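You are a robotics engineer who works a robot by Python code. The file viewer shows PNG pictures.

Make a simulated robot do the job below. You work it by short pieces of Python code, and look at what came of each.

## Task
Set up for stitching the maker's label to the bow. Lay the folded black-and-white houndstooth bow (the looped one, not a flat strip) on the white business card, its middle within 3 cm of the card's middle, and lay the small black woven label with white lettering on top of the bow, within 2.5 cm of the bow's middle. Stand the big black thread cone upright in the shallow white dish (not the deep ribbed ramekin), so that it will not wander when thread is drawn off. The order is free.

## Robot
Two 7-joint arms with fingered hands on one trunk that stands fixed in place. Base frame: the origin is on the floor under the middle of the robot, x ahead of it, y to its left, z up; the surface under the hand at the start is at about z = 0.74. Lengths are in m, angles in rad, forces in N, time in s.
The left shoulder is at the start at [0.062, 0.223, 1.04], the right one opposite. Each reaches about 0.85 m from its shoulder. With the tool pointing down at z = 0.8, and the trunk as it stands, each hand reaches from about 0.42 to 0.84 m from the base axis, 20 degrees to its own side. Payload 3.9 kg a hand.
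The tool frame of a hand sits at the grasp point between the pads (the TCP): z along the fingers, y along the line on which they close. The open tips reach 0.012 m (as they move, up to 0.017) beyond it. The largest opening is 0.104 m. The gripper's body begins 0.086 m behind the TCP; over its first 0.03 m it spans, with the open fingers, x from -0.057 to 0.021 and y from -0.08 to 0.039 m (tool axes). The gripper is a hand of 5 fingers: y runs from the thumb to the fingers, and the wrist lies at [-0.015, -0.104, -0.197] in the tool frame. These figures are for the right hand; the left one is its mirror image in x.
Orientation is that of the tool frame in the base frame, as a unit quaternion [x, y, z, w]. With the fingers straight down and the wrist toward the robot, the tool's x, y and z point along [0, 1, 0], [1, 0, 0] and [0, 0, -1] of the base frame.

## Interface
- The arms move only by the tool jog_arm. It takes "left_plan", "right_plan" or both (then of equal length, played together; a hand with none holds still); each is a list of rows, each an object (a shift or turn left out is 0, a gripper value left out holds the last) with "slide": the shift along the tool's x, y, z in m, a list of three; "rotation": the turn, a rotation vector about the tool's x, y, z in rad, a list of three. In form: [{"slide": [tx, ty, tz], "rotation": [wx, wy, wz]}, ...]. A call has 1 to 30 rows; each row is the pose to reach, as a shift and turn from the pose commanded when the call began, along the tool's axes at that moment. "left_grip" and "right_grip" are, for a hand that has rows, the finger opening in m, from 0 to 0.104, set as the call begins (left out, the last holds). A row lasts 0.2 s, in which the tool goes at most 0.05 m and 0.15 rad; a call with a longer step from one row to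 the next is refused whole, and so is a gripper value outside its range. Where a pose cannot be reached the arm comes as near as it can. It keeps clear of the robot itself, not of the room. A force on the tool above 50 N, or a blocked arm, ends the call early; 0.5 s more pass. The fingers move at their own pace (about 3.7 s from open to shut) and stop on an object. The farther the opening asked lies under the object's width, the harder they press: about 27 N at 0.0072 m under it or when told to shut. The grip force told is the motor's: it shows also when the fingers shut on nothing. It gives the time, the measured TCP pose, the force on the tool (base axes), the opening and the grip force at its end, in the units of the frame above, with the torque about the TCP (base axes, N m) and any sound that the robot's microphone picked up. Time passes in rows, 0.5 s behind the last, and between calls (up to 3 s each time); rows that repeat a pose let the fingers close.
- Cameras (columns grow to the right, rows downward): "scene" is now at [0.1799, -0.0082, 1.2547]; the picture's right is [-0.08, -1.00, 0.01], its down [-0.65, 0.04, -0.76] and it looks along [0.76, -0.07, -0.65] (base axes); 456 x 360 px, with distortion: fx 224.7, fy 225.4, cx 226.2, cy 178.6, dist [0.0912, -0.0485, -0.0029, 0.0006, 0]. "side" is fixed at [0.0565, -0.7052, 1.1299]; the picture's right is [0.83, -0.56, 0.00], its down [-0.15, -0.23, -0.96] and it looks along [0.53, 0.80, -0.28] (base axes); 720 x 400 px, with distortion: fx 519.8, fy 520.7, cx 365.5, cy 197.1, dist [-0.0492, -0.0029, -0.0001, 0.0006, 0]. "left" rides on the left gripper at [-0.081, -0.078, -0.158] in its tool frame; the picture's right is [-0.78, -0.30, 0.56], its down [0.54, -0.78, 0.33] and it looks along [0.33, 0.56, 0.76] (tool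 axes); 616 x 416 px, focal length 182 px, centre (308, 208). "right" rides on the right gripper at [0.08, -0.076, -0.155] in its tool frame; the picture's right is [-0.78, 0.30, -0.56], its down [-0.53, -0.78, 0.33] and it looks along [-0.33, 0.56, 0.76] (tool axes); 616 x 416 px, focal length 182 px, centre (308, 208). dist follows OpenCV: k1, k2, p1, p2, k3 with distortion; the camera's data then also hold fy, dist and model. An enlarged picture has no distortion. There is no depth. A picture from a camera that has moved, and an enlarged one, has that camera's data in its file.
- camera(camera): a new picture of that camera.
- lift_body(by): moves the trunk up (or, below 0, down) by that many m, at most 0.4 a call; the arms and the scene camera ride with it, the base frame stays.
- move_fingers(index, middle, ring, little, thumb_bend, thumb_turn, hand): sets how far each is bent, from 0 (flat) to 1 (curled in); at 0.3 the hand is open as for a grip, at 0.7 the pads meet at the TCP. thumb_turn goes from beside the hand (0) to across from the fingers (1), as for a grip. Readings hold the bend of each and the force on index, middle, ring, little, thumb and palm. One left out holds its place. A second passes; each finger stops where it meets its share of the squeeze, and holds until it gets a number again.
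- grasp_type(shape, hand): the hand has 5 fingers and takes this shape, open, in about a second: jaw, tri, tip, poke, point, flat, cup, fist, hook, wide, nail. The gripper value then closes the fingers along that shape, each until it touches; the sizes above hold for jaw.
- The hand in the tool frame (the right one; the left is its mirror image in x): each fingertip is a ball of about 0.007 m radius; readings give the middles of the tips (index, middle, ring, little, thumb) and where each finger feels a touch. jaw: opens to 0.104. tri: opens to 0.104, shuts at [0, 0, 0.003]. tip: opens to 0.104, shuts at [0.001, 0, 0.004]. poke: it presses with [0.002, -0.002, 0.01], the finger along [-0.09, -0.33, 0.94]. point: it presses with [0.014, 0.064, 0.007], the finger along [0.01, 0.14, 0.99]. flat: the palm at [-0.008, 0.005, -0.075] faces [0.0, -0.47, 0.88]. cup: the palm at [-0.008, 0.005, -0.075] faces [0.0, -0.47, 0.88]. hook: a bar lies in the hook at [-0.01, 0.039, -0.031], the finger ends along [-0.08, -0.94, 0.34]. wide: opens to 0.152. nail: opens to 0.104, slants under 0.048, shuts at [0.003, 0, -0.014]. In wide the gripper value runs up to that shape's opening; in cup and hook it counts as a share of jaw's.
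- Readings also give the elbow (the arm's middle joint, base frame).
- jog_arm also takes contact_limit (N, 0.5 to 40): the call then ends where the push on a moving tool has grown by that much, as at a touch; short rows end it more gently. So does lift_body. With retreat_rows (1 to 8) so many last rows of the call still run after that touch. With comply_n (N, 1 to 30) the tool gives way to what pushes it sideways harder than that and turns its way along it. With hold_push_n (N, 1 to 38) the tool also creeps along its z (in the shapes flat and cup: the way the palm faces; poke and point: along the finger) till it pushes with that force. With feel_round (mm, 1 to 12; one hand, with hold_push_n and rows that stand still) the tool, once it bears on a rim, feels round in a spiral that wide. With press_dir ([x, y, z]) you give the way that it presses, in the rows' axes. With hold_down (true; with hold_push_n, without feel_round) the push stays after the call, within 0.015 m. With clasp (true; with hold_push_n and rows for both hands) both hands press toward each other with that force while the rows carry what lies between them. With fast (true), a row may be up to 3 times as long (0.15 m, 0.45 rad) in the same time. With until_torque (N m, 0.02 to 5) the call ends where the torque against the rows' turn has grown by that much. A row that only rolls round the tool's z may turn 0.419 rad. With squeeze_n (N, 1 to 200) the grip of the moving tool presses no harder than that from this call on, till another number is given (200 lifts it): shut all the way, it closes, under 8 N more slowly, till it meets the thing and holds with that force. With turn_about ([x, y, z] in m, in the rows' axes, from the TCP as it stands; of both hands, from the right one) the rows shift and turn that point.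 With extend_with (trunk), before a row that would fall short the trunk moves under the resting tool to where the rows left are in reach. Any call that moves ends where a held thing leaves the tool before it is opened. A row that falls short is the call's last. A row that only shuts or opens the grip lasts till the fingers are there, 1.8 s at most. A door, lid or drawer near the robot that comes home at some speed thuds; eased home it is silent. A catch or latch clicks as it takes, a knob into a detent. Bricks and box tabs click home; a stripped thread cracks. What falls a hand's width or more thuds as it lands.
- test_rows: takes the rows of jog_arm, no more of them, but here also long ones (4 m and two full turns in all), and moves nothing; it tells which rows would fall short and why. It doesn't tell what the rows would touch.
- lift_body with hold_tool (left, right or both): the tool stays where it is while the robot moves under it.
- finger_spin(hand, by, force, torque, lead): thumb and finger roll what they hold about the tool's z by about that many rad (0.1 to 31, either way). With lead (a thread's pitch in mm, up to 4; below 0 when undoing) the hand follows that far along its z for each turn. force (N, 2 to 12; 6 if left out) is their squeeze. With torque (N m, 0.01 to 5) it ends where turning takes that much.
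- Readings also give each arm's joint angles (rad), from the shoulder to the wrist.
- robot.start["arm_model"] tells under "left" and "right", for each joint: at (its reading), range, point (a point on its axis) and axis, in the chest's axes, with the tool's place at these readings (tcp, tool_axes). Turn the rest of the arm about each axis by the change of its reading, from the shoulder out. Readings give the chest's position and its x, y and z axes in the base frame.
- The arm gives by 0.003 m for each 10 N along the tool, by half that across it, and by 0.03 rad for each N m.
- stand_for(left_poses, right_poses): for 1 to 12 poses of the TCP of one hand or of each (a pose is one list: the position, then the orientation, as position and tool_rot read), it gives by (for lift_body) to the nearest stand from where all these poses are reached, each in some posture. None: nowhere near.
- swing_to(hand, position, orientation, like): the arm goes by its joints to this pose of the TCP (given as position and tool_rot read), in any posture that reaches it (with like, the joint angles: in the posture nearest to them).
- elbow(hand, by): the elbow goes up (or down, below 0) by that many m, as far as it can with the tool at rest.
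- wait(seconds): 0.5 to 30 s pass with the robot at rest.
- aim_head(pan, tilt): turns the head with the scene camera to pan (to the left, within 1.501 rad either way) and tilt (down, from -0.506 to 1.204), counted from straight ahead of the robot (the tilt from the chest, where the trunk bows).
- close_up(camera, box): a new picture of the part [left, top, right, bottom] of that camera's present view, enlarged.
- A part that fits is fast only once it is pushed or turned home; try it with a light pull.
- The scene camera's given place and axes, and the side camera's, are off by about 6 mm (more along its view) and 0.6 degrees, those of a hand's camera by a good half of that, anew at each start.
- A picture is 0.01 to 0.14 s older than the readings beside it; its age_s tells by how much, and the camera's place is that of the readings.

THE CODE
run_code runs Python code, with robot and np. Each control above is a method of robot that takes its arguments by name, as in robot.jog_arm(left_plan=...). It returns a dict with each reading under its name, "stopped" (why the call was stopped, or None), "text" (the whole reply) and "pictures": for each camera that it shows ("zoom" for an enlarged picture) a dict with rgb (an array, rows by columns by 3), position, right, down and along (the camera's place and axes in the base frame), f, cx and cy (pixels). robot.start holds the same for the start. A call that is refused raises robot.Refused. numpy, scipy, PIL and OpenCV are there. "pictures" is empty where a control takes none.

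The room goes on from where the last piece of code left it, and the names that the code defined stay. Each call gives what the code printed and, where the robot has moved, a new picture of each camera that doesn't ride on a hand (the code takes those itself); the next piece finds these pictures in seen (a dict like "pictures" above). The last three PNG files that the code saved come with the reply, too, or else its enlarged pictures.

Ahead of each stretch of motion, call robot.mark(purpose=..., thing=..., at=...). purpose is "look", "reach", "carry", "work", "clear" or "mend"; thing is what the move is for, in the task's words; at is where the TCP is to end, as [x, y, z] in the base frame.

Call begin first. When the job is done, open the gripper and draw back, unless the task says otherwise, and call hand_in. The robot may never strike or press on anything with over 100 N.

Request:
begin()

```text
The code runs in /workdir/runs/start0.
time_s: 0.0
left_position: [0.487, 0.1401, 0.9945]
left_tool_rot: [0.707, 0.707, 0.0, -0.001]
left_force: [-0.2, 0.2, 0.4]
left_wrist_torque: [-0.01, 0.01, -0.01]
left_finger_gap: 0.1037
left_finger_force: 0.1
left_shape: jaw
left_bend: [0.3, 0.3, 0.3, 0.3, 0.3, 0.97]
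left_finger forces: [0.1, 0.0, 0.1, 0.1, 0.0, 0.0]
left_fingertips: [[-0.0058, 0.0581, 0.0026], [0.0112, 0.0587, 0.0039], [0.0284, 0.0609, 0.0001], [0.0429, 0.0571, -0.0186], [0.0, -0.0593, 0.0016]]
left_joint angles: [1.606, 0.599, -0.838, 2.056, 1.063, -2.011, 1.1]
left_elbow: [0.3395, 0.3961, 1.013]
right_position: [0.4312, -0.2651, 1.0322]
right_tool_rot: [0.707, 0.707, -0.001, -0.001]
right_force: [0.0, 0.2, 0.8]
right_wrist_torque: [0.03, -0.02, 0.03]
right_finger_gap: 0.1038
right_finger_force: 0.0
right_shape: jaw
right_bend: [0.3, 0.3, 0.3, 0.3, 0.3, 0.97]
right_finger forces: [0.0, 0.0, 0.0, 0.0, 0.1, 0.1]
right_fingertips: [[0.0056, 0.058, 0.0028], [-0.0111, 0.0592, 0.0039], [-0.0273, 0.0594, 0.0008], [-0.0434, 0.0575, -0.0191], [-0.0007, -0.0586, 0.0022]]
right_joint angles: [0.098, 2.224, 0.501, 2.169, 1.808, -1.042, 0.923]
right_elbow: [0.0962, -0.4779, 1.2441]
trunk travel left (down, up): [-0.165, 0.226]
chest position: [0.0235, 0.0001, 1.046]
chest axes: [[0.9832, -0.0001, -0.1827], [0.0002, 1.0, 0.0006], [0.1827, -0.0006, 0.9832]]
head pan, tilt: [-0.079, 0.527]
at 0 s; pictures: scene, side
```

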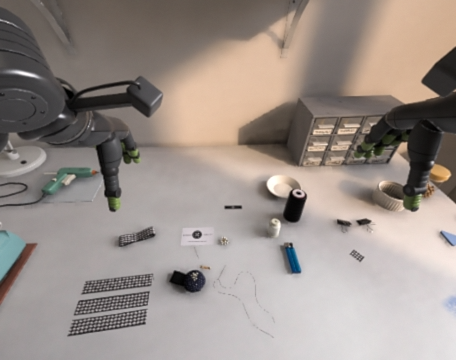

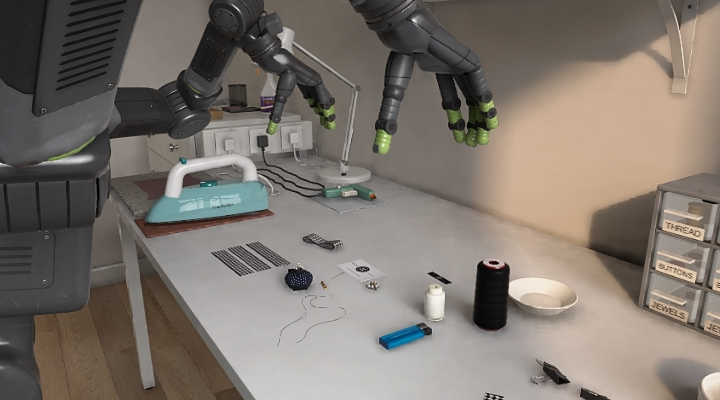

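```python
from PIL import Image
import json
print(robot.start.keys())
for k,v in robot.start['pictures'].items():
    print(k,{a:b for a,b in v.items() if a!='rgb'})
print(robot.start['arm_model'])
def sv(p,name,scale=1):
    im=Image.fromarray(np.asarray(p['rgb']).astype(np.uint8))
    if scale!=1: im=im.resize((int(im.width*scale),int(im.height*scale)),Image.LANCZOS)
    im.save(name)
Z={}
def zoom(cam,box,name):
    r=robot.close_up(camera=cam,box=box)
    p=r['pictures']['zoom']; Z[name]=p; sv(p,name+'.png'); print(name,p['rgb'].shape,{a:b for a,b in p.items() if a!='rgb'})
    return p
zoom('scene',[105,195,255,275],'s1')
zoom('scene',[245,160,335,250],'s2')
zoom('side',[290,220,470,300],'d1');
```

```text
dict_keys(['stopped', 'text', 'time_s', 'left_position', 'left_tool_rot', 'left_force', 'left_wrist_torque', 'left_finger_gap', 'left_finger_force', 'left_shape', 'left_bend', 'left_finger forces', 'left_fingertips', 'left_joint angles', 'left_elbow', 'right_position', 'right_tool_rot', 'right_force', 'right_wrist_torque', 'right_finger_gap', 'right_finger_force', 'right_shape', 'right_bend', 'right_finger forces', 'right_fingertips', 'right_joint angles', 'right_elbow', 'trunk travel left (down, up)', 'chest position', 'chest axes', 'head pan, tilt', 'pictures', 'arm_model'])
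scene {'position': array([ 0.1799, -0.0082,  1.2547]), 'right': array([-0.0775, -0.9969,  0.0138]), 'down': array([-0.6509,  0.0401, -0.7581]), 'along': array([ 0.7552, -0.0677, -0.652 ]), 'f': 224.7, 'cx': 226.2, 'cy': 178.6, 'fy': 225.4, 'dist': array([ 0.0912, -0.0485, -0.0029,  0.0006,  0.    ]), 'model': 'radial', 'age_s': 0.02}
right {'position': array([ 0.3566, -0.1843,  1.1856]), 'right': array([ 0.2961, -0.777 ,  0.5555]), 'down': array([-0.7775, -0.5339, -0.3325]), 'along': array([ 0.5548, -0.3335, -0.7622]), 'f': 182.1, 'cx': 308.0, 'cy': 208.0, 'age_s': 0.037}
left {'position': array([0.4094, 0.0601, 1.1534]), 'right': array([-0.2971, -0.7767, -0.5555]), 'down': array([-0.778 ,  0.5341, -0.3308]), 'along': array([ 0.5536,  0.3338, -0.7629]), 'f': 182.1, 'cx': 308.0, 'cy': 208.0, 'age_s': 0.036}
side {'position': array([ 0.0565, -0.7052,  1.1299]), 'right': array([ 0.8312, -0.5559,  0.    ]), 'down': array([-0.1541, -0.2304, -0.9608]), 'along': array([ 0.5342,  0.7987, -0.2771]), 'f': 519.8, 'cx': 365.5, 'cy': 197.1, 'fy': 520.7, 'dist': array([-0.0492, -0.0029, -0.0001,  0.0006,  0.    ]), 'model': 'radial', 'age_s': 0.11}
{'left': {'at': [1.60623, 0.599, -0.83793, 2.05652, 1.06203, -2.01079, 1.09903], 'range': [[-1.15192, 2.96706], [-0.40143, 2.56563], [-2.56563, 2.56563], [0.03491, 2.51327], [-2.86234, 2.86234], [-2.00713, 2.00713], [-3.00197, 3.00197]], 'point': [[0.0385, 0.1541, 0.0003], [0.0385, 0.2237, 0.0003], [0.1196, 0.2791, 0.0032], [0.3167, 0.3961, 0.0238], [0.3315, 0.3224, 0.088], [0.3239, 0.1567, 0.2095], [0.3645, 0.1567, 0.1724]], 'axis': [[-0.0001, -1.0, 0.0006], [-0.0368, 0.0006, 0.9993], [-0.8254, -0.5638, -0.03], [0.4043, -0.553, -0.7286], [0.0367, 0.8057, -0.5912], [-0.6013, -0.4547, -0.657], [-0.7378, 0.0002, 0.675]], 'slides': [False, False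, False, False, False, False, False], 'tcp': [0.4627, 0.1416, 0.0347], 'tool_axes': [[-0.0001, 1.0, -0.0004], [0.9831, 0.0002, 0.183], [0.183, -0.0003, -0.9831]]}, 'right': {'at': [0.09756, 2.22268, 0.50021, 2.17014, 1.80764, -1.04266, 0.92328], 'range': [[-1.15192, 2.96706], [-0.40143, 2.56563], [-2.56563, 2.56563], [0.03491, 2.51327], [-2.86234, 2.86234], [-2.00713, 2.00713], [-3.00197, 3.00197]], 'point': [[0.0384, -0.1529, 0.0005], [0.0384, -0.2224, 0.0006], [0.0325, -0.3005, 0.0599], [0.0355, -0.4769, 0.2078], [0.1139, -0.4201, 0.2273], [0.2628, -0.2785, 0.2363], [0.3033, -0.2785, 0.1992]], 'axis': [[-0.0001, -1.0, 0.0006], [-0.9951, 0.0, -0.0989], [-0.0601, -0.7946, 0.6042], [-0.5462, 0.5328, 0.6464], [0.7237, 0.6887, 0.0439], [0.5382, -0.6031, 0.5888], [0.7378, -0.0007, -0.6751]], 'slides': [False, False, False, False, False, False, False], 'tcp': [0.4015, -0.2637, 0.0615], 'tool_axes': [[0.0004, 1.0, -0.0005], [0.9831, -0.0003, 0.183], [0.183, -0.0006, -0.9831]]}}
s1 (360, 456, 3) {'position': array([ 0.1799, -0.0082,  1.2547]), 'right': array([-0.0775, -0.9969,  0.0138]), 'down': array([-0.6509,  0.0401, -0.7581]), 'along': array([ 0.7552, -0.0677, -0.652 ]), 'f': 694.5, 'cx': 366.9, 'cy': 8.0, 'age_s': 0.02}
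s2 (360, 456, 3) {'position': array([ 0.1799, -0.0082,  1.2547]), 'right': array([-0.0775, -0.9969,  0.0138]), 'down': array([-0.6509,  0.0401, -0.7581]), 'along': array([ 0.7552, -0.0677, -0.652 ]), 'f': 905.6, 'cx': -24.8, 'cy': 74.4, 'age_s': 0.02}
d1 (399, 720, 3) {'position': array([ 0.0565, -0.7052,  1.1299]), 'right': array([ 0.8312, -0.5559,  0.    ]), 'down': array([-0.1541, -0.2304, -0.9608]), 'along': array([ 0.5342,  0.7987, -0.2771]), 'f': 2072.0, 'cx': 302.0, 'cy': -52.0, 'age_s': 0.11}
at 0 s; pictures: s1.png, s2.png, d1.png
```

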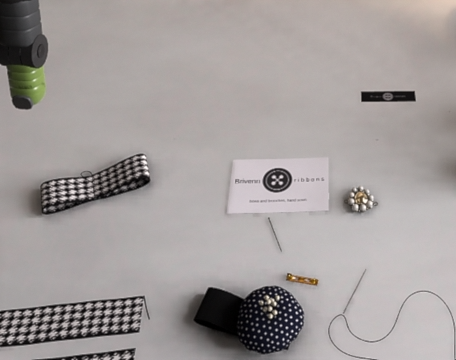

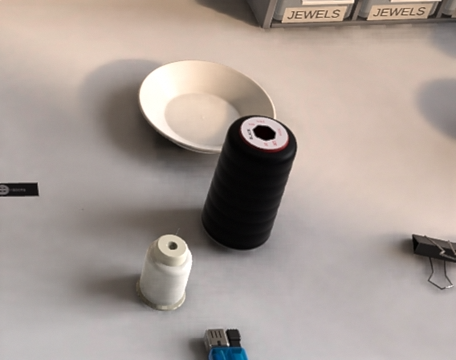

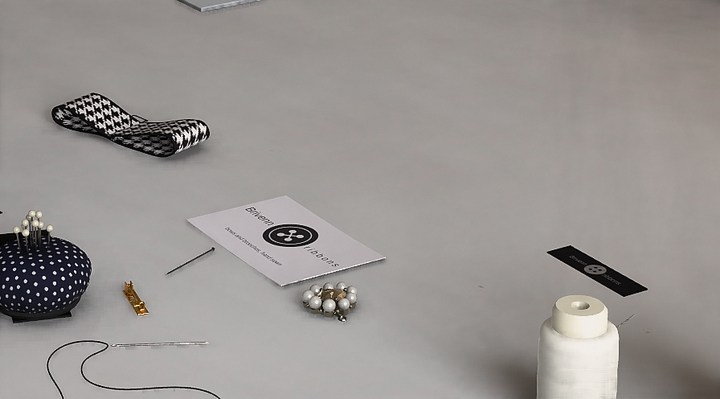

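```python
zoom('side',[460,245,600,345],'d2')
zoom('side',[295,222,355,262],'d3')
zoom('side',[410,257,470,297],'d4');
```

```text
d2 (399, 720, 3) {'position': array([ 0.0565, -0.7052,  1.1299]), 'right': array([ 0.8312, -0.5559,  0.    ]), 'down': array([-0.1541, -0.2304, -0.9608]), 'along': array([ 0.5342,  0.7987, -0.2771]), 'f': 2034.2, 'cx': -290.6, 'cy': -187.7, 'age_s': 0.11}
d3 (399, 720, 3) {'position': array([ 0.0565, -0.7052,  1.1299]), 'right': array([ 0.8312, -0.5559,  0.    ]), 'down': array([-0.1541, -0.2304, -0.9608]), 'along': array([ 0.5342,  0.7987, -0.2771]), 'f': 5170.1, 'cx': 763.5, 'cy': -247.4, 'age_s': 0.11}
d4 (399, 720, 3) {'position': array([ 0.0565, -0.7052,  1.1299]), 'right': array([ 0.8312, -0.5559,  0.    ]), 'down': array([-0.1541, -0.2304, -0.9608]), 'along': array([ 0.5342,  0.7987, -0.2771]), 'f': 5148.2, 'cx': -379.7, 'cy': -593.3, 'age_s': 0.11}
at 0 s; pictures: d2.png, d3.png, d4.png
```

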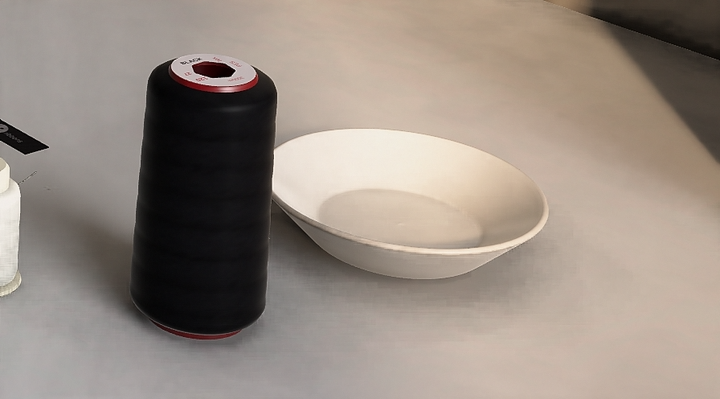

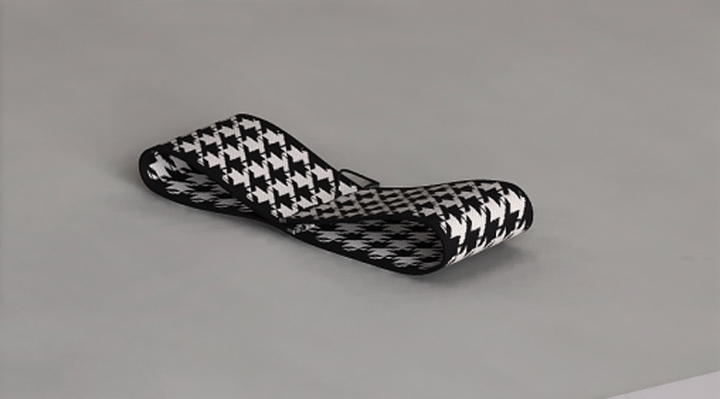

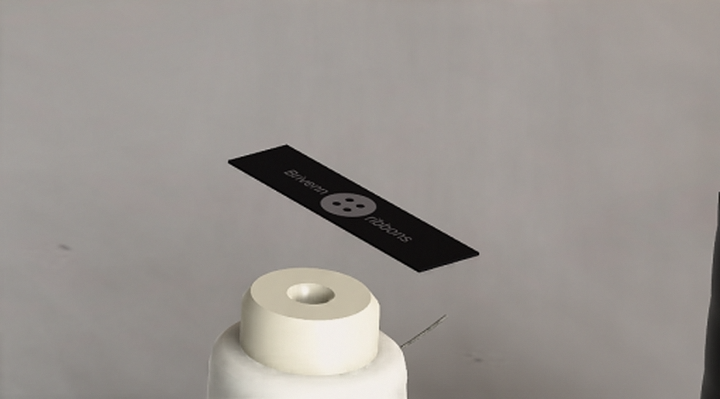

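```python
for c in ['left','right']:
    p=robot.camera(camera=c)['pictures'][c]; Z[c+'0']=p; sv(p,c+'0.png',2)
```

```text
at 0 s; pictures: left0.png, right0.png
```

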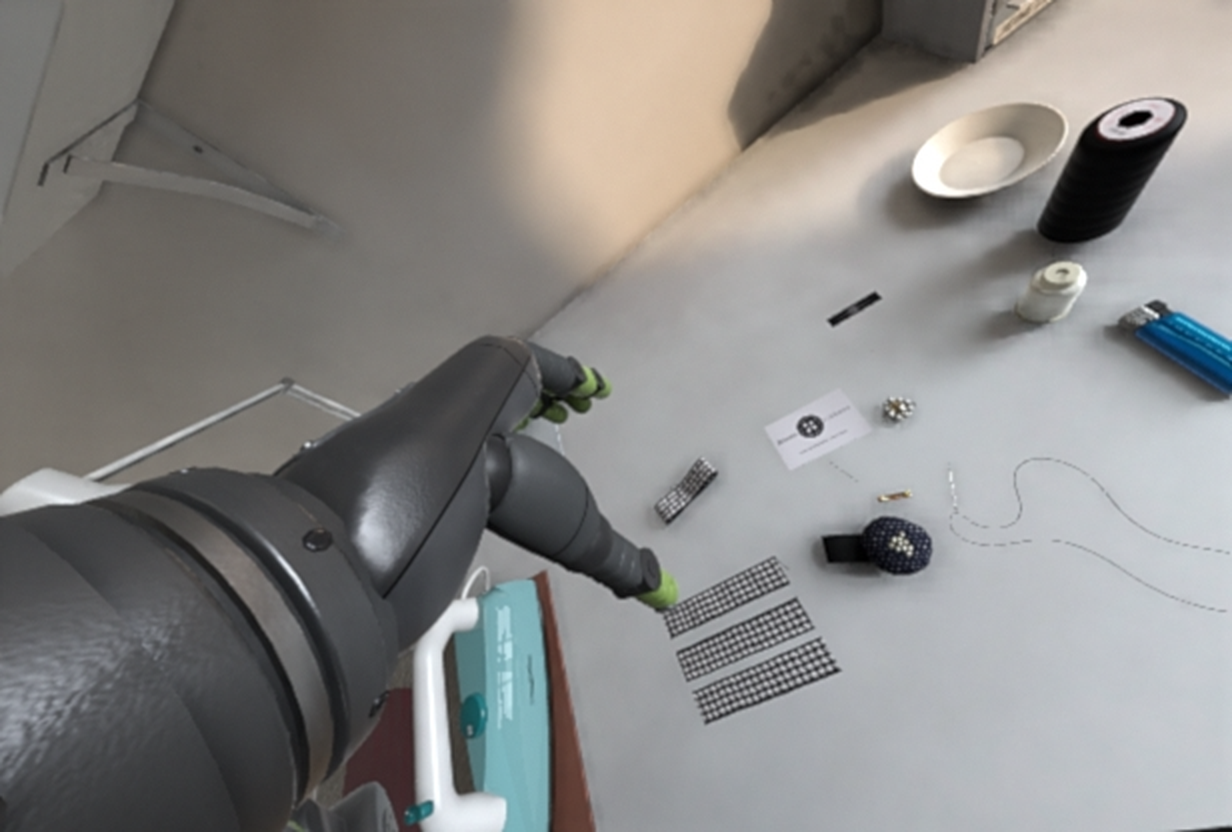

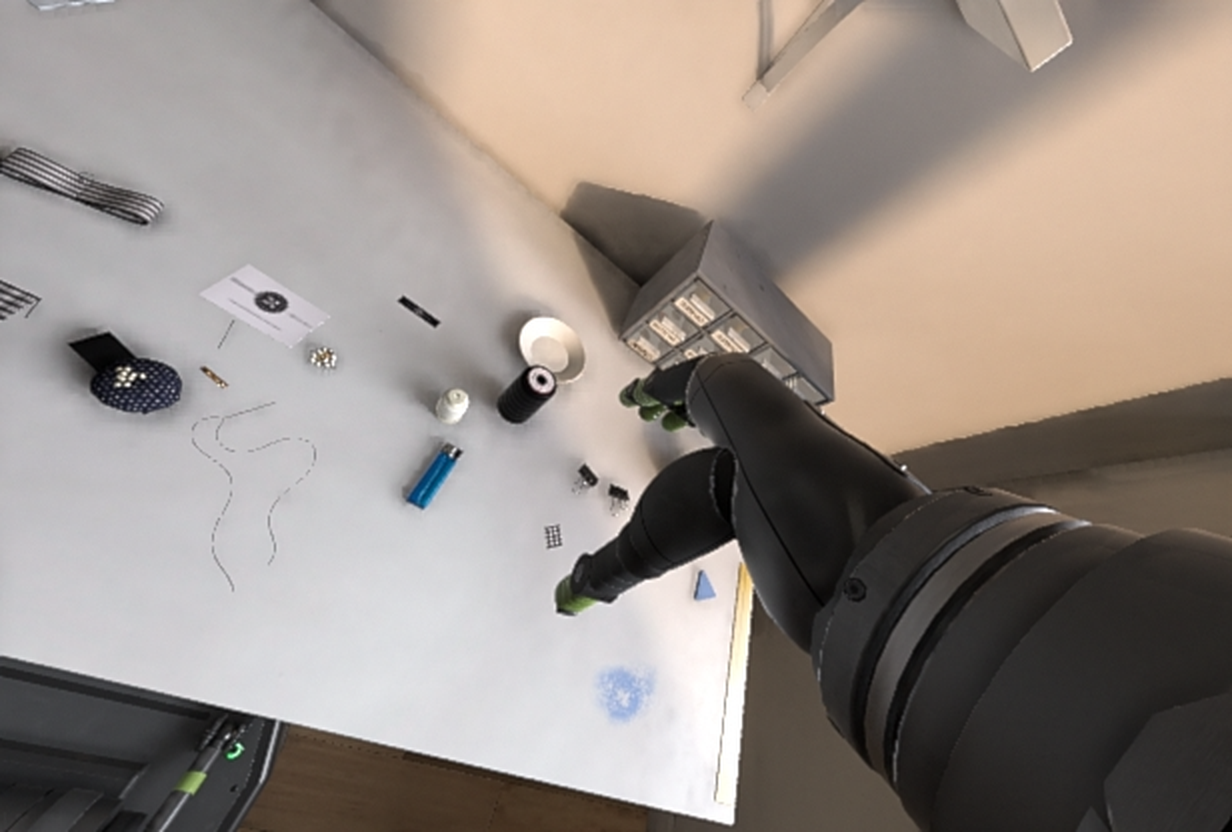

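```python
zoom('left',[315,180,445,270],'l1')
zoom('left',[395,130,460,175],'l2')
zoom('right',[90,120,230,200],'r1');
```

```text
l1 (416, 616, 3) {'position': array([0.4094, 0.0601, 1.1534]), 'right': array([-0.2971, -0.7767, -0.5555]), 'down': array([-0.778 ,  0.5341, -0.3308]), 'along': array([ 0.5536,  0.3338, -0.7629]), 'f': 841.8, 'cx': -24.8, 'cy': 129.4, 'age_s': 0.036}
l2 (416, 616, 3) {'position': array([0.4094, 0.0601, 1.1534]), 'right': array([-0.2971, -0.7767, -0.5555]), 'down': array([-0.778 ,  0.5341, -0.3308]), 'along': array([ 0.5536,  0.3338, -0.7629]), 'f': 1683.7, 'cx': -796.7, 'cy': 721.1, 'age_s': 0.036}
r1 (416, 616, 3) {'position': array([ 0.3566, -0.1843,  1.1856]), 'right': array([ 0.2961, -0.777 ,  0.5555]), 'down': array([-0.7775, -0.5339, -0.3325]), 'along': array([ 0.5548, -0.3335, -0.7622]), 'f': 801.4, 'cx': 959.2, 'cy': 419.2, 'age_s': 0.037}
at 0 s; pictures: l1.png, l2.png, r1.png
```

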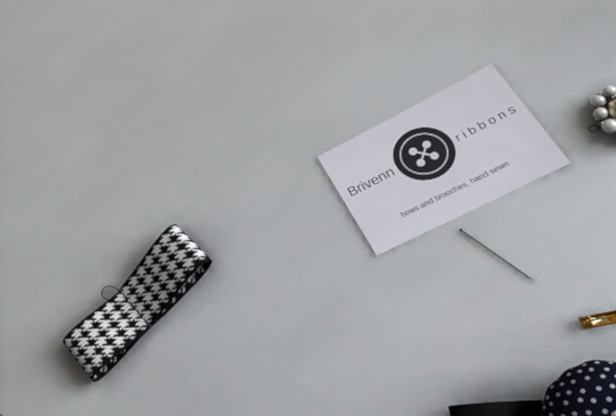

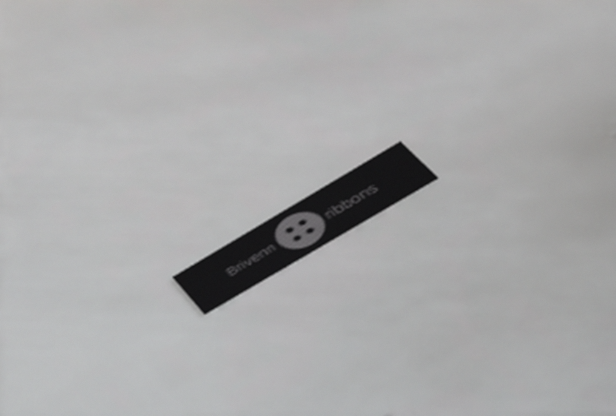

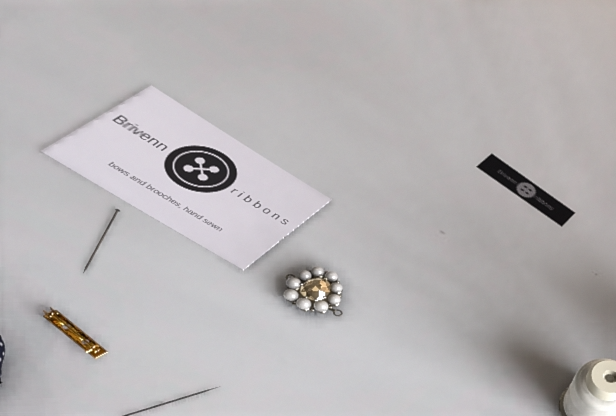

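```python
zoom('scene',[100,208,176,268],'s3'); sv(Z['s3'],'s3.png',2)
zoom('scene',[160,207,236,267],'s4'); sv(Z['s4'],'s4.png',2)
zoom('scene',[195,177,271,237],'s5'); sv(Z['s5'],'s5.png',2)
```

```text
s3 (360, 456, 3) {'position': array([ 0.1799, -0.0082,  1.2547]), 'right': array([-0.0775, -0.9969,  0.0138]), 'down': array([-0.6509,  0.0401, -0.7581]), 'along': array([ 0.7552, -0.0677, -0.652 ]), 'f': 1365.8, 'cx': 753.5, 'cy': -175.5, 'age_s': 0.02}
s4 (360, 456, 3) {'position': array([ 0.1799, -0.0082,  1.2547]), 'right': array([-0.0775, -0.9969,  0.0138]), 'down': array([-0.6509,  0.0401, -0.7581]), 'along': array([ 0.7552, -0.0677, -0.652 ]), 'f': 1357.2, 'cx': 396.7, 'cy': -168.9, 'age_s': 0.02}
s5 (360, 456, 3) {'position': array([ 0.1799, -0.0082,  1.2547]), 'right': array([-0.0775, -0.9969,  0.0138]), 'down': array([-0.6509,  0.0401, -0.7581]), 'along': array([ 0.7552, -0.0677, -0.652 ]), 'f': 1352.9, 'cx': 187.3, 'cy': 10.1, 'age_s': 0.02}
at 0 s; pictures: s3.png, s4.png, s5.png
```

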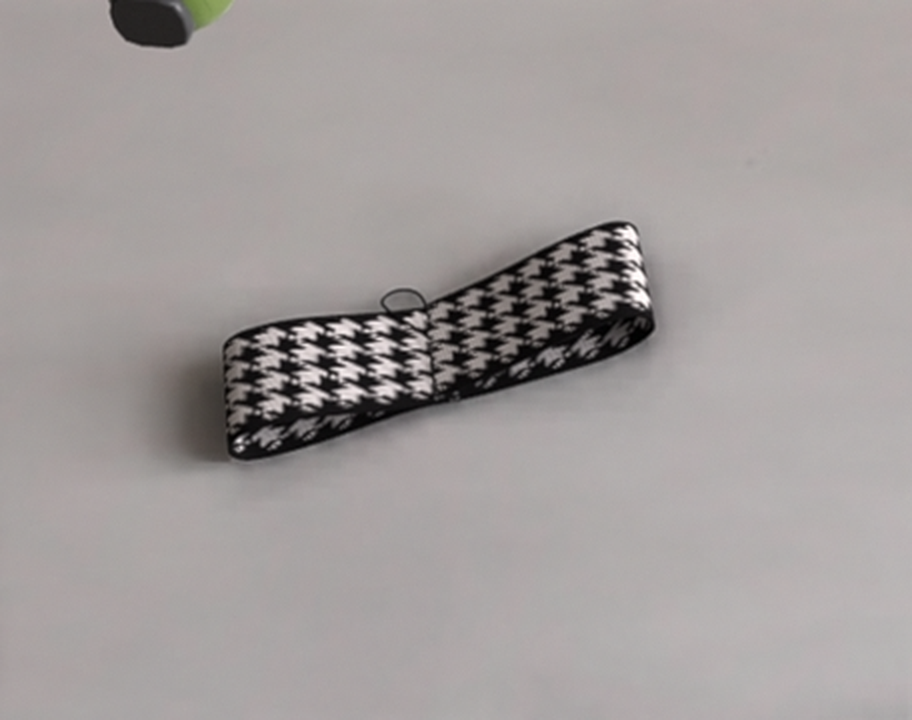

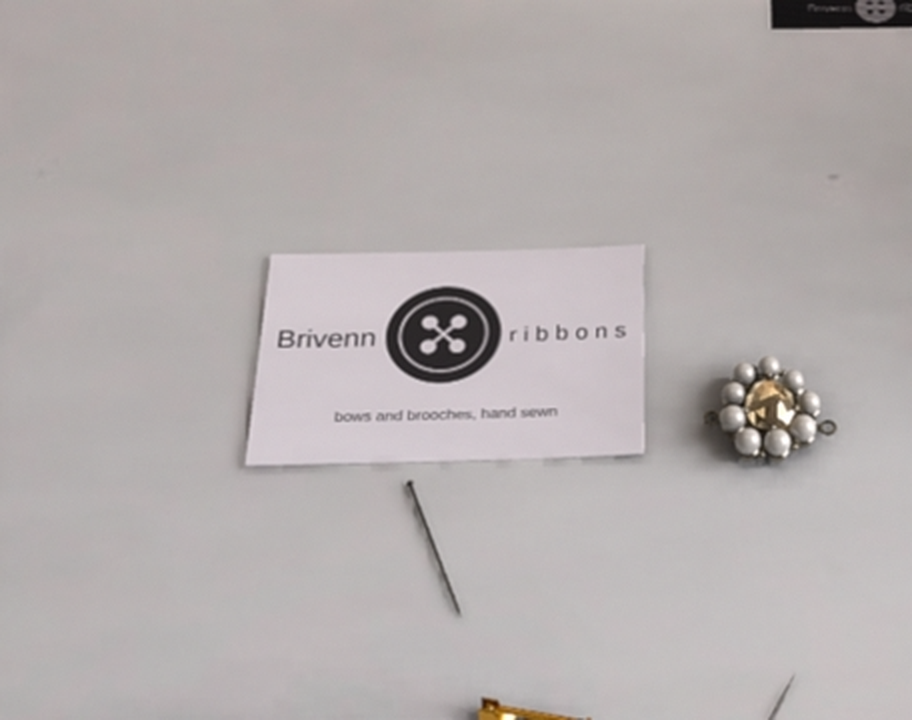

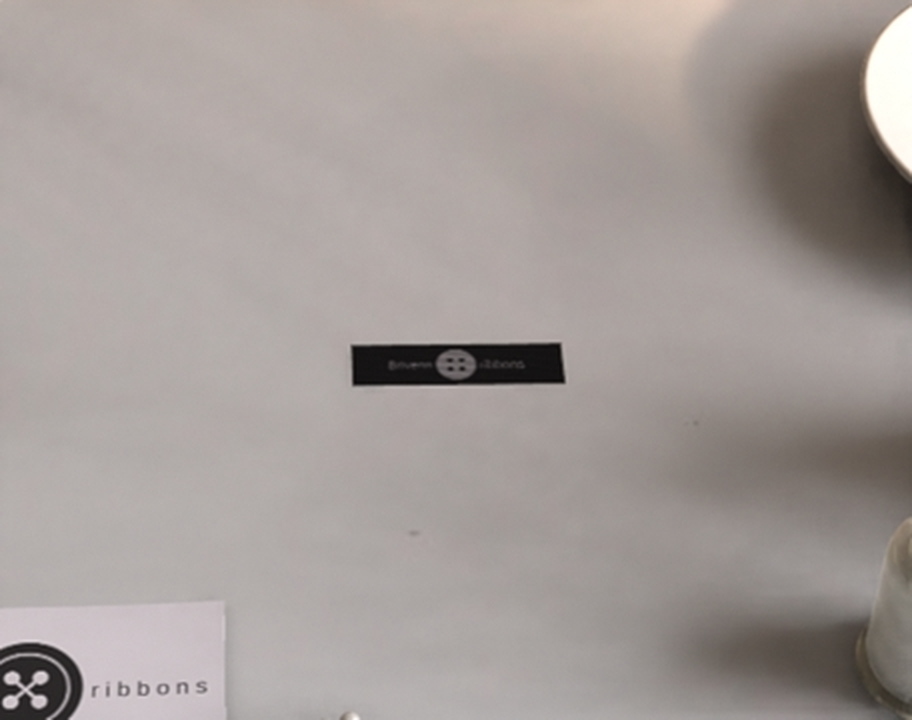

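```python
from scipy.spatial.transform import Rotation as Rot, Slerp
from scipy.optimize import least_squares
np.set_printoptions(precision=4,suppress=True)
def ray(p,u,v):
    d=np.array(p['along'])+np.array(p['right'])*(u-p['cx'])/p['f']+np.array(p['down'])*(v-p['cy'])/p.get('fy',p['f'])
    return np.array(p['position']),d/np.linalg.norm(d)
def onz(p,u,v,z=0.74):
    o,d=ray(p,u,v); return o+d*(z-o[2])/d[2]
def proj(p,X):
    d=np.array(X)-p['position']; a=d@p['along']
    return np.array([p['cx']+p['f']*(d@p['right'])/a,p['cy']+p.get('fy',p['f'])*(d@p['down'])/a])
def tri(obs):
    A=np.zeros((3,3));b=np.zeros(3);rs=[]
    for n,u,v in obs:
        o,d=ray(Z[n],u,v);M=np.eye(3)-np.outer(d,d);A+=M;b+=M@o;rs.append((o,M))
    X=np.linalg.solve(A,b)
    return X,np.array([np.linalg.norm(M@(X-o)) for o,M in rs])
OBS={
'card_FL':[('s4',271/2,254/2),('l1',317,157),('r1',151,84),('d1',286,195)],
'card_FR':[('s4',644/2,244/2),('l1',491,64),('r1',332,200),('d1',386,258)],
'card_NR':[('s4',644/2,453/2),('l1',570,162),('r1',244,270),('d1',281,286)],
'card_NL':[('s4',246/2,465/2),('l1',376,255),('r1',41,151),('d1',187,219)],
'lab_FL':[('s5',351/2,345/2),('l2',172,277),('r1',492,153),('d4',287,145)],
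'lab_FR':[('s5',561/2,343/2),('l2',401,141),('r1',575,213),('d4',479,253)],
'lab_NR':[('s5',566/2,383/2),('l2',438,178),('r1',562,226),('d4',420,271)],
'lab_NL':[('s5',352/2,386/2),('l2',204,314),('r1',476,166),('d4',228,161)],
'pinhead':[('s4',409/2,484/2),('l1',461,231),('r1',118,210),('d1',213,249)],
'pintip':[('s4',459/2,614/2),('l1',532,279),('r1',84,272),('d1',166,274)],
}
for k,o in OBS.items():
    X,r=tri(o); print(k,X,r,[onz(Z[n],u,v)[:2] for n,u,v in o])
zoom('right',[205,150,310,220],'r2'); sv(Z['r2'],'r2.png',2)
zoom('left',[445,35,610,170],'l3'); sv(Z['l3'],'l3.png',2)
zoom('left',[315,222,380,268],'l4'); sv(Z['l4'],'l4.png',2)
```

```text
card_FL [0.5767 0.0755 0.7351] [0.0011 0.0031 0.0035 0.0062] [array([0.5742, 0.0752]), array([0.578, 0.075]), array([0.5755, 0.0693]), array([0.5637, 0.0669])]
card_FR [ 0.5735 -0.0107  0.7357] [0.0009 0.0031 0.0027 0.0057] [array([ 0.5713, -0.0109]), array([ 0.5751, -0.0103]), array([ 0.5724, -0.0148]), array([ 0.5613, -0.0181])]
card_NR [ 0.5185 -0.0088  0.7351] [0.0003 0.0031 0.0032 0.0062] [array([ 0.5156, -0.0089]), array([ 0.5204, -0.0087]), array([ 0.5188, -0.0132]), array([ 0.5064, -0.0161])]
card_NL [0.5217 0.0774 0.7342] [0.0007 0.0029 0.004  0.0062] [array([0.5185, 0.0768]), array([0.5231, 0.0769]), array([0.5213, 0.0702]), array([0.5095, 0.0687])]
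lab_FL [ 0.6517 -0.0457  0.7361] [0.0009 0.0036 0.0018 0.005 ] [array([ 0.6493, -0.0457]), array([ 0.6536, -0.0454]), array([ 0.6491, -0.0487]), array([ 0.6389, -0.0533])]
lab_FR [ 0.6488 -0.0995  0.7365] [0.0009 0.0037 0.0008 0.0045] [array([ 0.6465, -0.0995]), array([ 0.651 , -0.0994]), array([ 0.6462, -0.101 ]), array([ 0.6368, -0.1064])]
lab_NR [ 0.6356 -0.0989  0.7363] [0.0009 0.0034 0.0009 0.0046] [array([ 0.6329, -0.099 ]), array([ 0.6374, -0.0985]), array([ 0.6338, -0.1004]), array([ 0.6234, -0.1061])]
lab_NL [ 0.6381 -0.045   0.736 ] [0.0007 0.0036 0.0017 0.005 ] [array([ 0.6354, -0.045 ]), array([ 0.64  , -0.0448]), array([ 0.6359, -0.0479]), array([ 0.6254, -0.0527])]
pinhead [0.5145 0.0419 0.7342] [0.0007 0.0024 0.004  0.0062] [array([0.5115, 0.0417]), array([0.5155, 0.0417]), array([0.5149, 0.0357]), array([0.502 , 0.0332])]
pintip [0.4835 0.0307 0.7338] [0.0004 0.0031 0.0039 0.0066] [array([0.4802, 0.0305]), array([0.4855, 0.0305]), array([0.4841, 0.0246]), array([0.4711, 0.0222])]
r2 (416, 616, 3) {'position': array([ 0.3566, -0.1843,  1.1856]), 'right': array([ 0.2961, -0.777 ,  0.5555]), 'down': array([-0.7775, -0.5339, -0.3325]), 'along': array([ 0.5548, -0.3335, -0.7622]), 'f': 1068.5, 'cx': 604.3, 'cy': 342.9, 'age_s': 0.037}
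l3 (416, 616, 3) {'position': array([0.4094, 0.0601, 1.1534]), 'right': array([-0.2971, -0.7767, -0.5555]), 'down': array([-0.778 ,  0.5341, -0.3308]), 'along': array([ 0.5536,  0.3338, -0.7629]), 'f': 561.2, 'cx': -333.1, 'cy': 533.1, 'age_s': 0.036}
l4 (416, 616, 3) {'position': array([0.4094, 0.0601, 1.1534]), 'right': array([-0.2971, -0.7767, -0.5555]), 'down': array([-0.778 ,  0.5341, -0.3308]), 'along': array([ 0.5536,  0.3338, -0.7629]), 'f': 1647.1, 'cx': -49.2, 'cy': -126.6, 'age_s': 0.036}
at 0 s; pictures: r2.png, l3.png, l4.png
```

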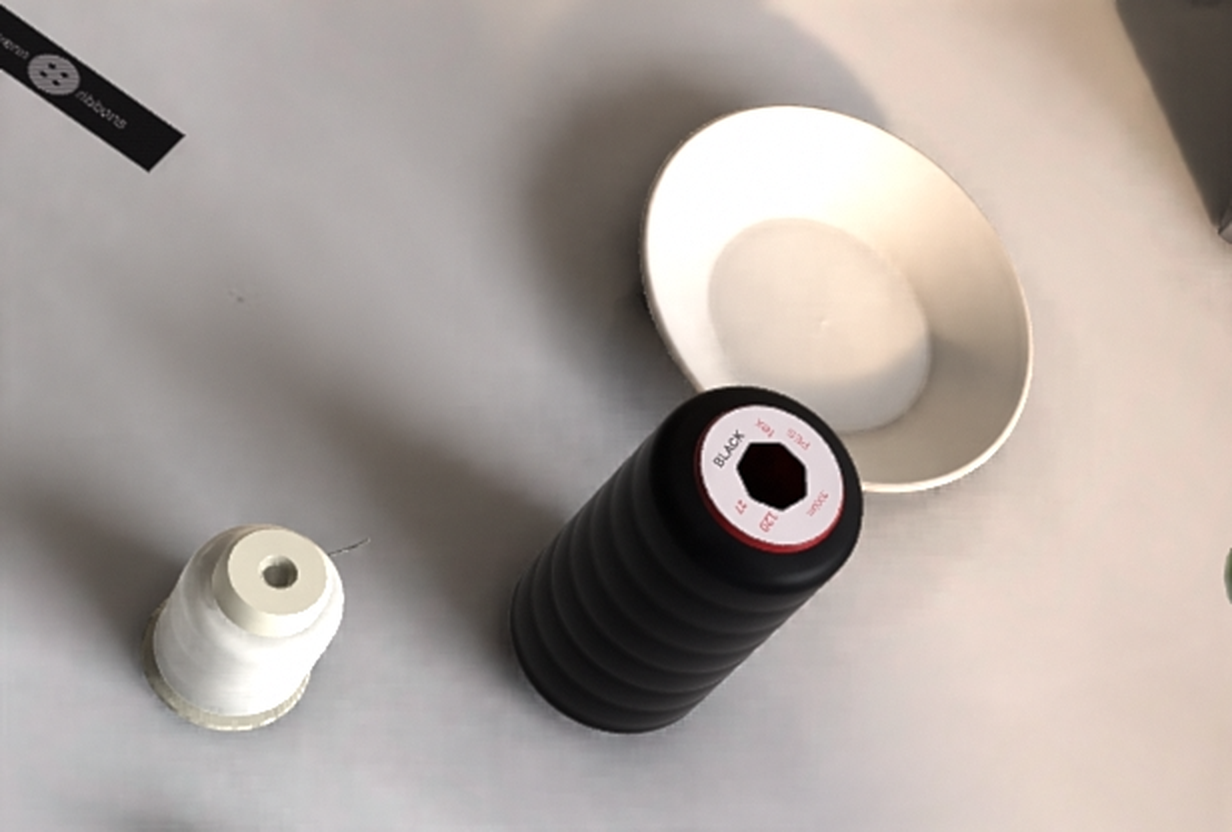

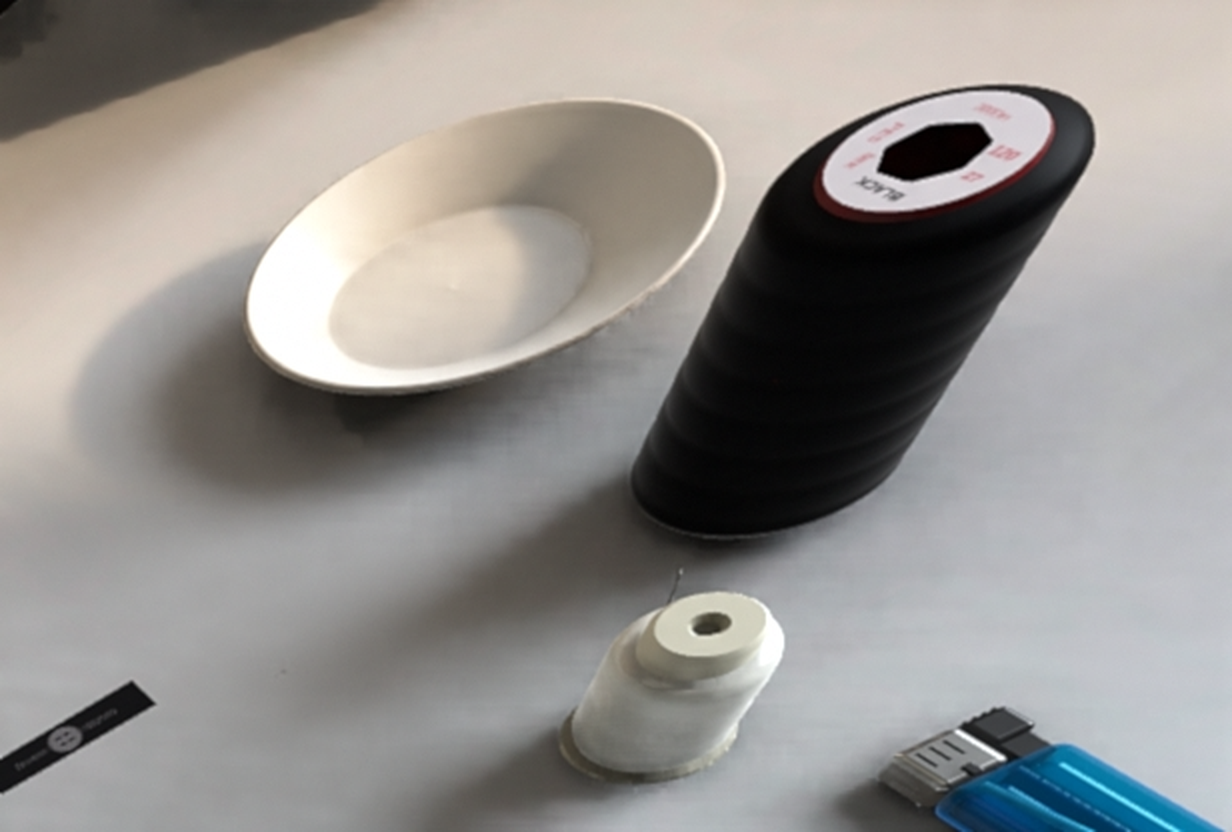

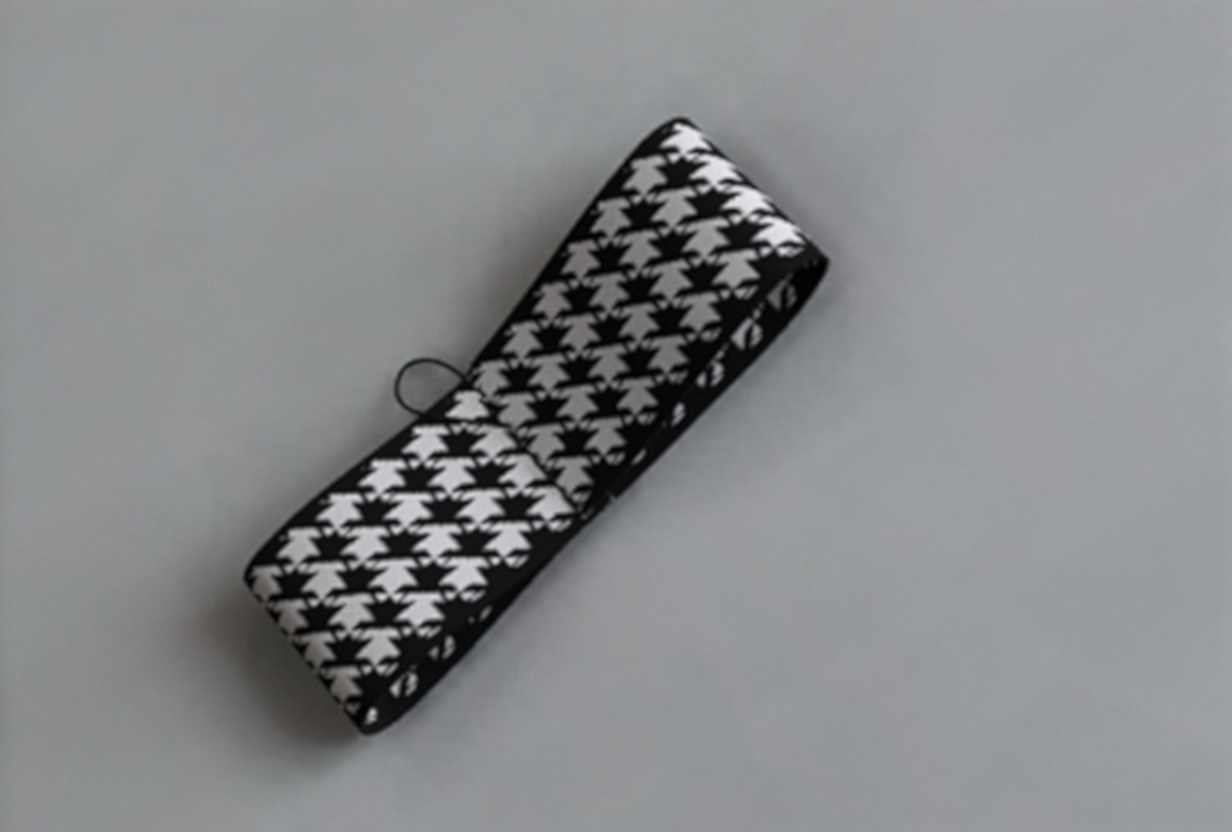

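```python
OBS.update({
'cone_top':[('s2',264.5,132),('d2',214,70),('r2',772/2,476/2),('l3',935/2,151/2)],
'spool_top':[('s2',172.5,245),('d4',311,293),('r2',278/2,572/2),('l3',709/2,624/2)],
'dish_c':[('r2',824/2,324/2),('l3',455/2,287/2),('d2',401,223)],
'bow_midN':[('s3',436/2,397/2),('l4',586/2,517/2),('d3',283,222)],
'bow_midF':[('s3',428/2,305/2),('l4',463/2,379/2)],
})
CAM={n:{'s':'scene','d':'side','l':'left','r':'right'}[n[0]] for n in Z}
def corr(p,e):
    # e: rot (cam axes), trans (cam axes)
    Rm=np.array([p['right'],p['down'],p['along']]).T
    U,_,Vt=np.linalg.svd(Rm);Rm=U@Vt
    R2=Rm@Rot.from_rotvec(e[:3]).as_matrix()
    q=dict(p);q['position']=np.array(p['position'])+Rm@e[3:];q['right'],q['down'],q['along']=R2.T
    return q
cams=['scene','side','left','right']
FLAT={k:(0.0004 if k.startswith('card') else 0.0008) for k in OBS if k.startswith(('card','lab','pin'))}
def BA(zprior=(0.74,0.005),verbose=True):
    keys=list(OBS)
    x0=np.concatenate([np.zeros(24),[0.738]]+[tri(OBS[k])[0] for k in keys])
    def res(x):
        E=dict(zip(cams,x[:24].reshape(4,6)));zt=x[24];P=x[25:].reshape(-1,3);r=[]
        C={}
        for k,X in zip(keys,P):
            for n,u,v in OBS[k]:
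                if n not in C: C[n]=corr(Z[n],E[CAM[n]])
                r+=list((proj(C[n],X)-[u,v])/max(1.0,Z[n]['f']/1500))
            if k in FLAT: r.append((X[2]-zt-FLAT[k])/0.0004)
        for c in cams:
            s=1 if c in('scene','side') else 0.55
            r+=list(E[c][:3]/(0.007*s))+list(E[c][3:]/(np.array([0.004,0.004,0.006])*s))
        r.append((zt-zprior[0])/zprior[1])
        return np.array(r)
    s=least_squares(res,x0,x_scale=0.001,loss='soft_l1')
    cov=np.linalg.inv(s.jac.T@s.jac);sd=np.sqrt(np.diag(cov))
    E=dict(zip(cams,s.x[:24].reshape(4,6)));P=dict(zip(keys,s.x[25:].reshape(-1,3)))
    if verbose:
        print('cost',s.cost,'zt',s.x[24],sd[24])
        for c in cams: print(c,E[c])
        for i,k in enumerate(keys): print(k,P[k],sd[25+3*i:28+3*i])
    return E,P,s.x[24]
E,P,zt=BA()
def C(n): return corr(Z[n],E[CAM[n]])
```

```text
cost 13.519661860348481 zt 0.7364256452615192 0.004266505209147645
scene [ 0.0009  0.0005 -0.0032 -0.0021  0.0011  0.0042]
side [ 0.0032  0.0027 -0.0008  0.0026  0.001   0.0083]
left [-0.0026 -0.0008  0.0018  0.0007  0.0013 -0.0003]
right [-0.0026  0.0018  0.      0.003  -0.0005 -0.0112]
card_FL [0.5766 0.0764 0.737 ] [0.0032 0.0026 0.0043]
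card_FR [ 0.5737 -0.0096  0.737 ] [0.0032 0.0023 0.0043]
card_NR [ 0.5185 -0.0078  0.7369] [0.0028 0.0023 0.0043]
card_NL [0.5213 0.0779 0.7369] [0.0029 0.0025 0.0043]
lab_FL [ 0.6522 -0.0446  0.7372] [0.0038 0.0024 0.0043]
lab_FR [ 0.6494 -0.0986  0.7373] [0.0038 0.0025 0.0043]
lab_NR [ 0.636  -0.0979  0.7372] [0.0036 0.0025 0.0043]
lab_NL [ 0.6385 -0.044   0.7372] [0.0037 0.0024 0.0043]
pinhead [0.5141 0.0425 0.7371] [0.0028 0.0024 0.0043]
pintip [0.4832 0.0314 0.737 ] [0.0027 0.0023 0.0043]
cone_top [ 0.5951 -0.2363  0.8357] [0.0032 0.003  0.0034]
spool_top [ 0.5456 -0.17    0.7858] [0.0029 0.0026 0.0037]
dish_c [ 0.7049 -0.2422  0.7455] [0.0043 0.0032 0.0042]
bow_midN [0.5415 0.1901 0.7388] [0.0031 0.0033 0.0046]
bow_midF [0.5655 0.1973 0.7401] [0.0034 0.0034 0.0049]
at 0 s; pictures: none, as the robot has not moved
```

```python
from PIL import ImageDraw
def fitcirc(obs,x0):
    def res(x):
        return [np.linalg.norm(onz(C(n),u,v,x[2])[:2]-x[:2])-x[3] for n,u,v in obs]
    s=least_squares(res,x0); return s.x,np.abs(s.fun).max()
rim=[('r2',u/2,v/2) for u,v in [(790,105),(641,250),(1033,350),(900,492),(690,386),(950,180),(680,147)]]+[('l3',u/2,v/2) for u,v in [(245,320),(370,395),(725,180),(600,98),(400,147),(600,327)]]+[('d2',u,v) for u,v in [(549,210),(365,128),(450,254)]]+[('s2',u,v) for u,v in [(138,98),(192,60),(200,153)]]
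print('rim',fitcirc(rim,[0.705,-0.242,0.765,0.055]))
fl=[('r2',u/2,v/2) for u,v in [(790,218),(708,295),(930,350),(855,431)]]+[('l3',u/2,v/2) for u,v in [(330,320),(400,367),(592,250),(520,204)]]+[('d2',u,v) for u,v in [(318,212),(380,188),(483,230)]]+[('s2',u,v) for u,v in [(165,115),(197,93)]]
print('floor',fitcirc(fl,[0.705,-0.242,0.745,0.03]))
def circ(c,r): 
    t=np.linspace(0,2*np.pi,60); return np.c_[c[0]+r*np.cos(t),c[1]+r*np.sin(t),np.full(60,c[2])]
def overlay(n,curves,name,scale=2,cam=None):
    p=cam or C(n); im=Image.fromarray(p['rgb'].astype(np.uint8)); im=im.resize((im.width*scale,im.height*scale),Image.LANCZOS); d=ImageDraw.Draw(im)
    for cv in curves:
        pts=[tuple(proj(p,X)*scale) for X in cv]
        if len(pts)==1: d.ellipse([pts[0][0]-3,pts[0][1]-3,pts[0][0]+3,pts[0][1]+3],outline=(255,0,0))
        else: d.line(pts,fill=(0,255,0))
    im.save(name)
ct=P['cone_top']
cv=[circ([ct[0],ct[1],zt],0.018),circ([ct[0],ct[1],zt+0.01],0.0255),circ([ct[0],ct[1],ct[2]-0.009],0.0225),circ(ct,0.015)]
overlay('d2',cv,'o1.png');overlay('r2',cv,'o2.png')
# bow
for k,o in {'R_far':[('s3',632/2,225/2),('l4',682/2,118/2),('d3',529,200)],'R_near':[('s3',654/2,318/2),('l4',828/2,260/2),('d3',445,240)],'L_near':[('s3',229/2,448/2),('l4',362/2,730/2),('d3',139,168)]}.items():
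    A=np.zeros((3,3));b=np.zeros(3)
    for n,u,v in o:
        oo,d=ray(C(n),u,v);M=np.eye(3)-np.outer(d,d);A+=M;b+=M@oo
    print(k,np.linalg.solve(A,b))
print([onz(C('l4'),u/2,v/2,zt+0.008) for u,v in [(682,118),(828,260),(364,734),(244,578)]])
```

```text
rim (array([ 0.7041, -0.2411,  0.7612,  0.0549]), np.float64(0.002694260561294688))
floor (array([ 0.7046, -0.2419,  0.7456,  0.0312]), np.float64(0.0010463474616783201))
R_far [0.5792 0.153  0.7472]
R_near [0.5536 0.1443 0.7467]
L_near [0.5299 0.2303 0.7407]
[array([0.5804, 0.1532, 0.7444]), array([0.5538, 0.1447, 0.7444]), array([0.5282, 0.2284, 0.7444]), array([0.5545, 0.2364, 0.7444])]
at 0 s; pictures: o1.png, o2.png
```

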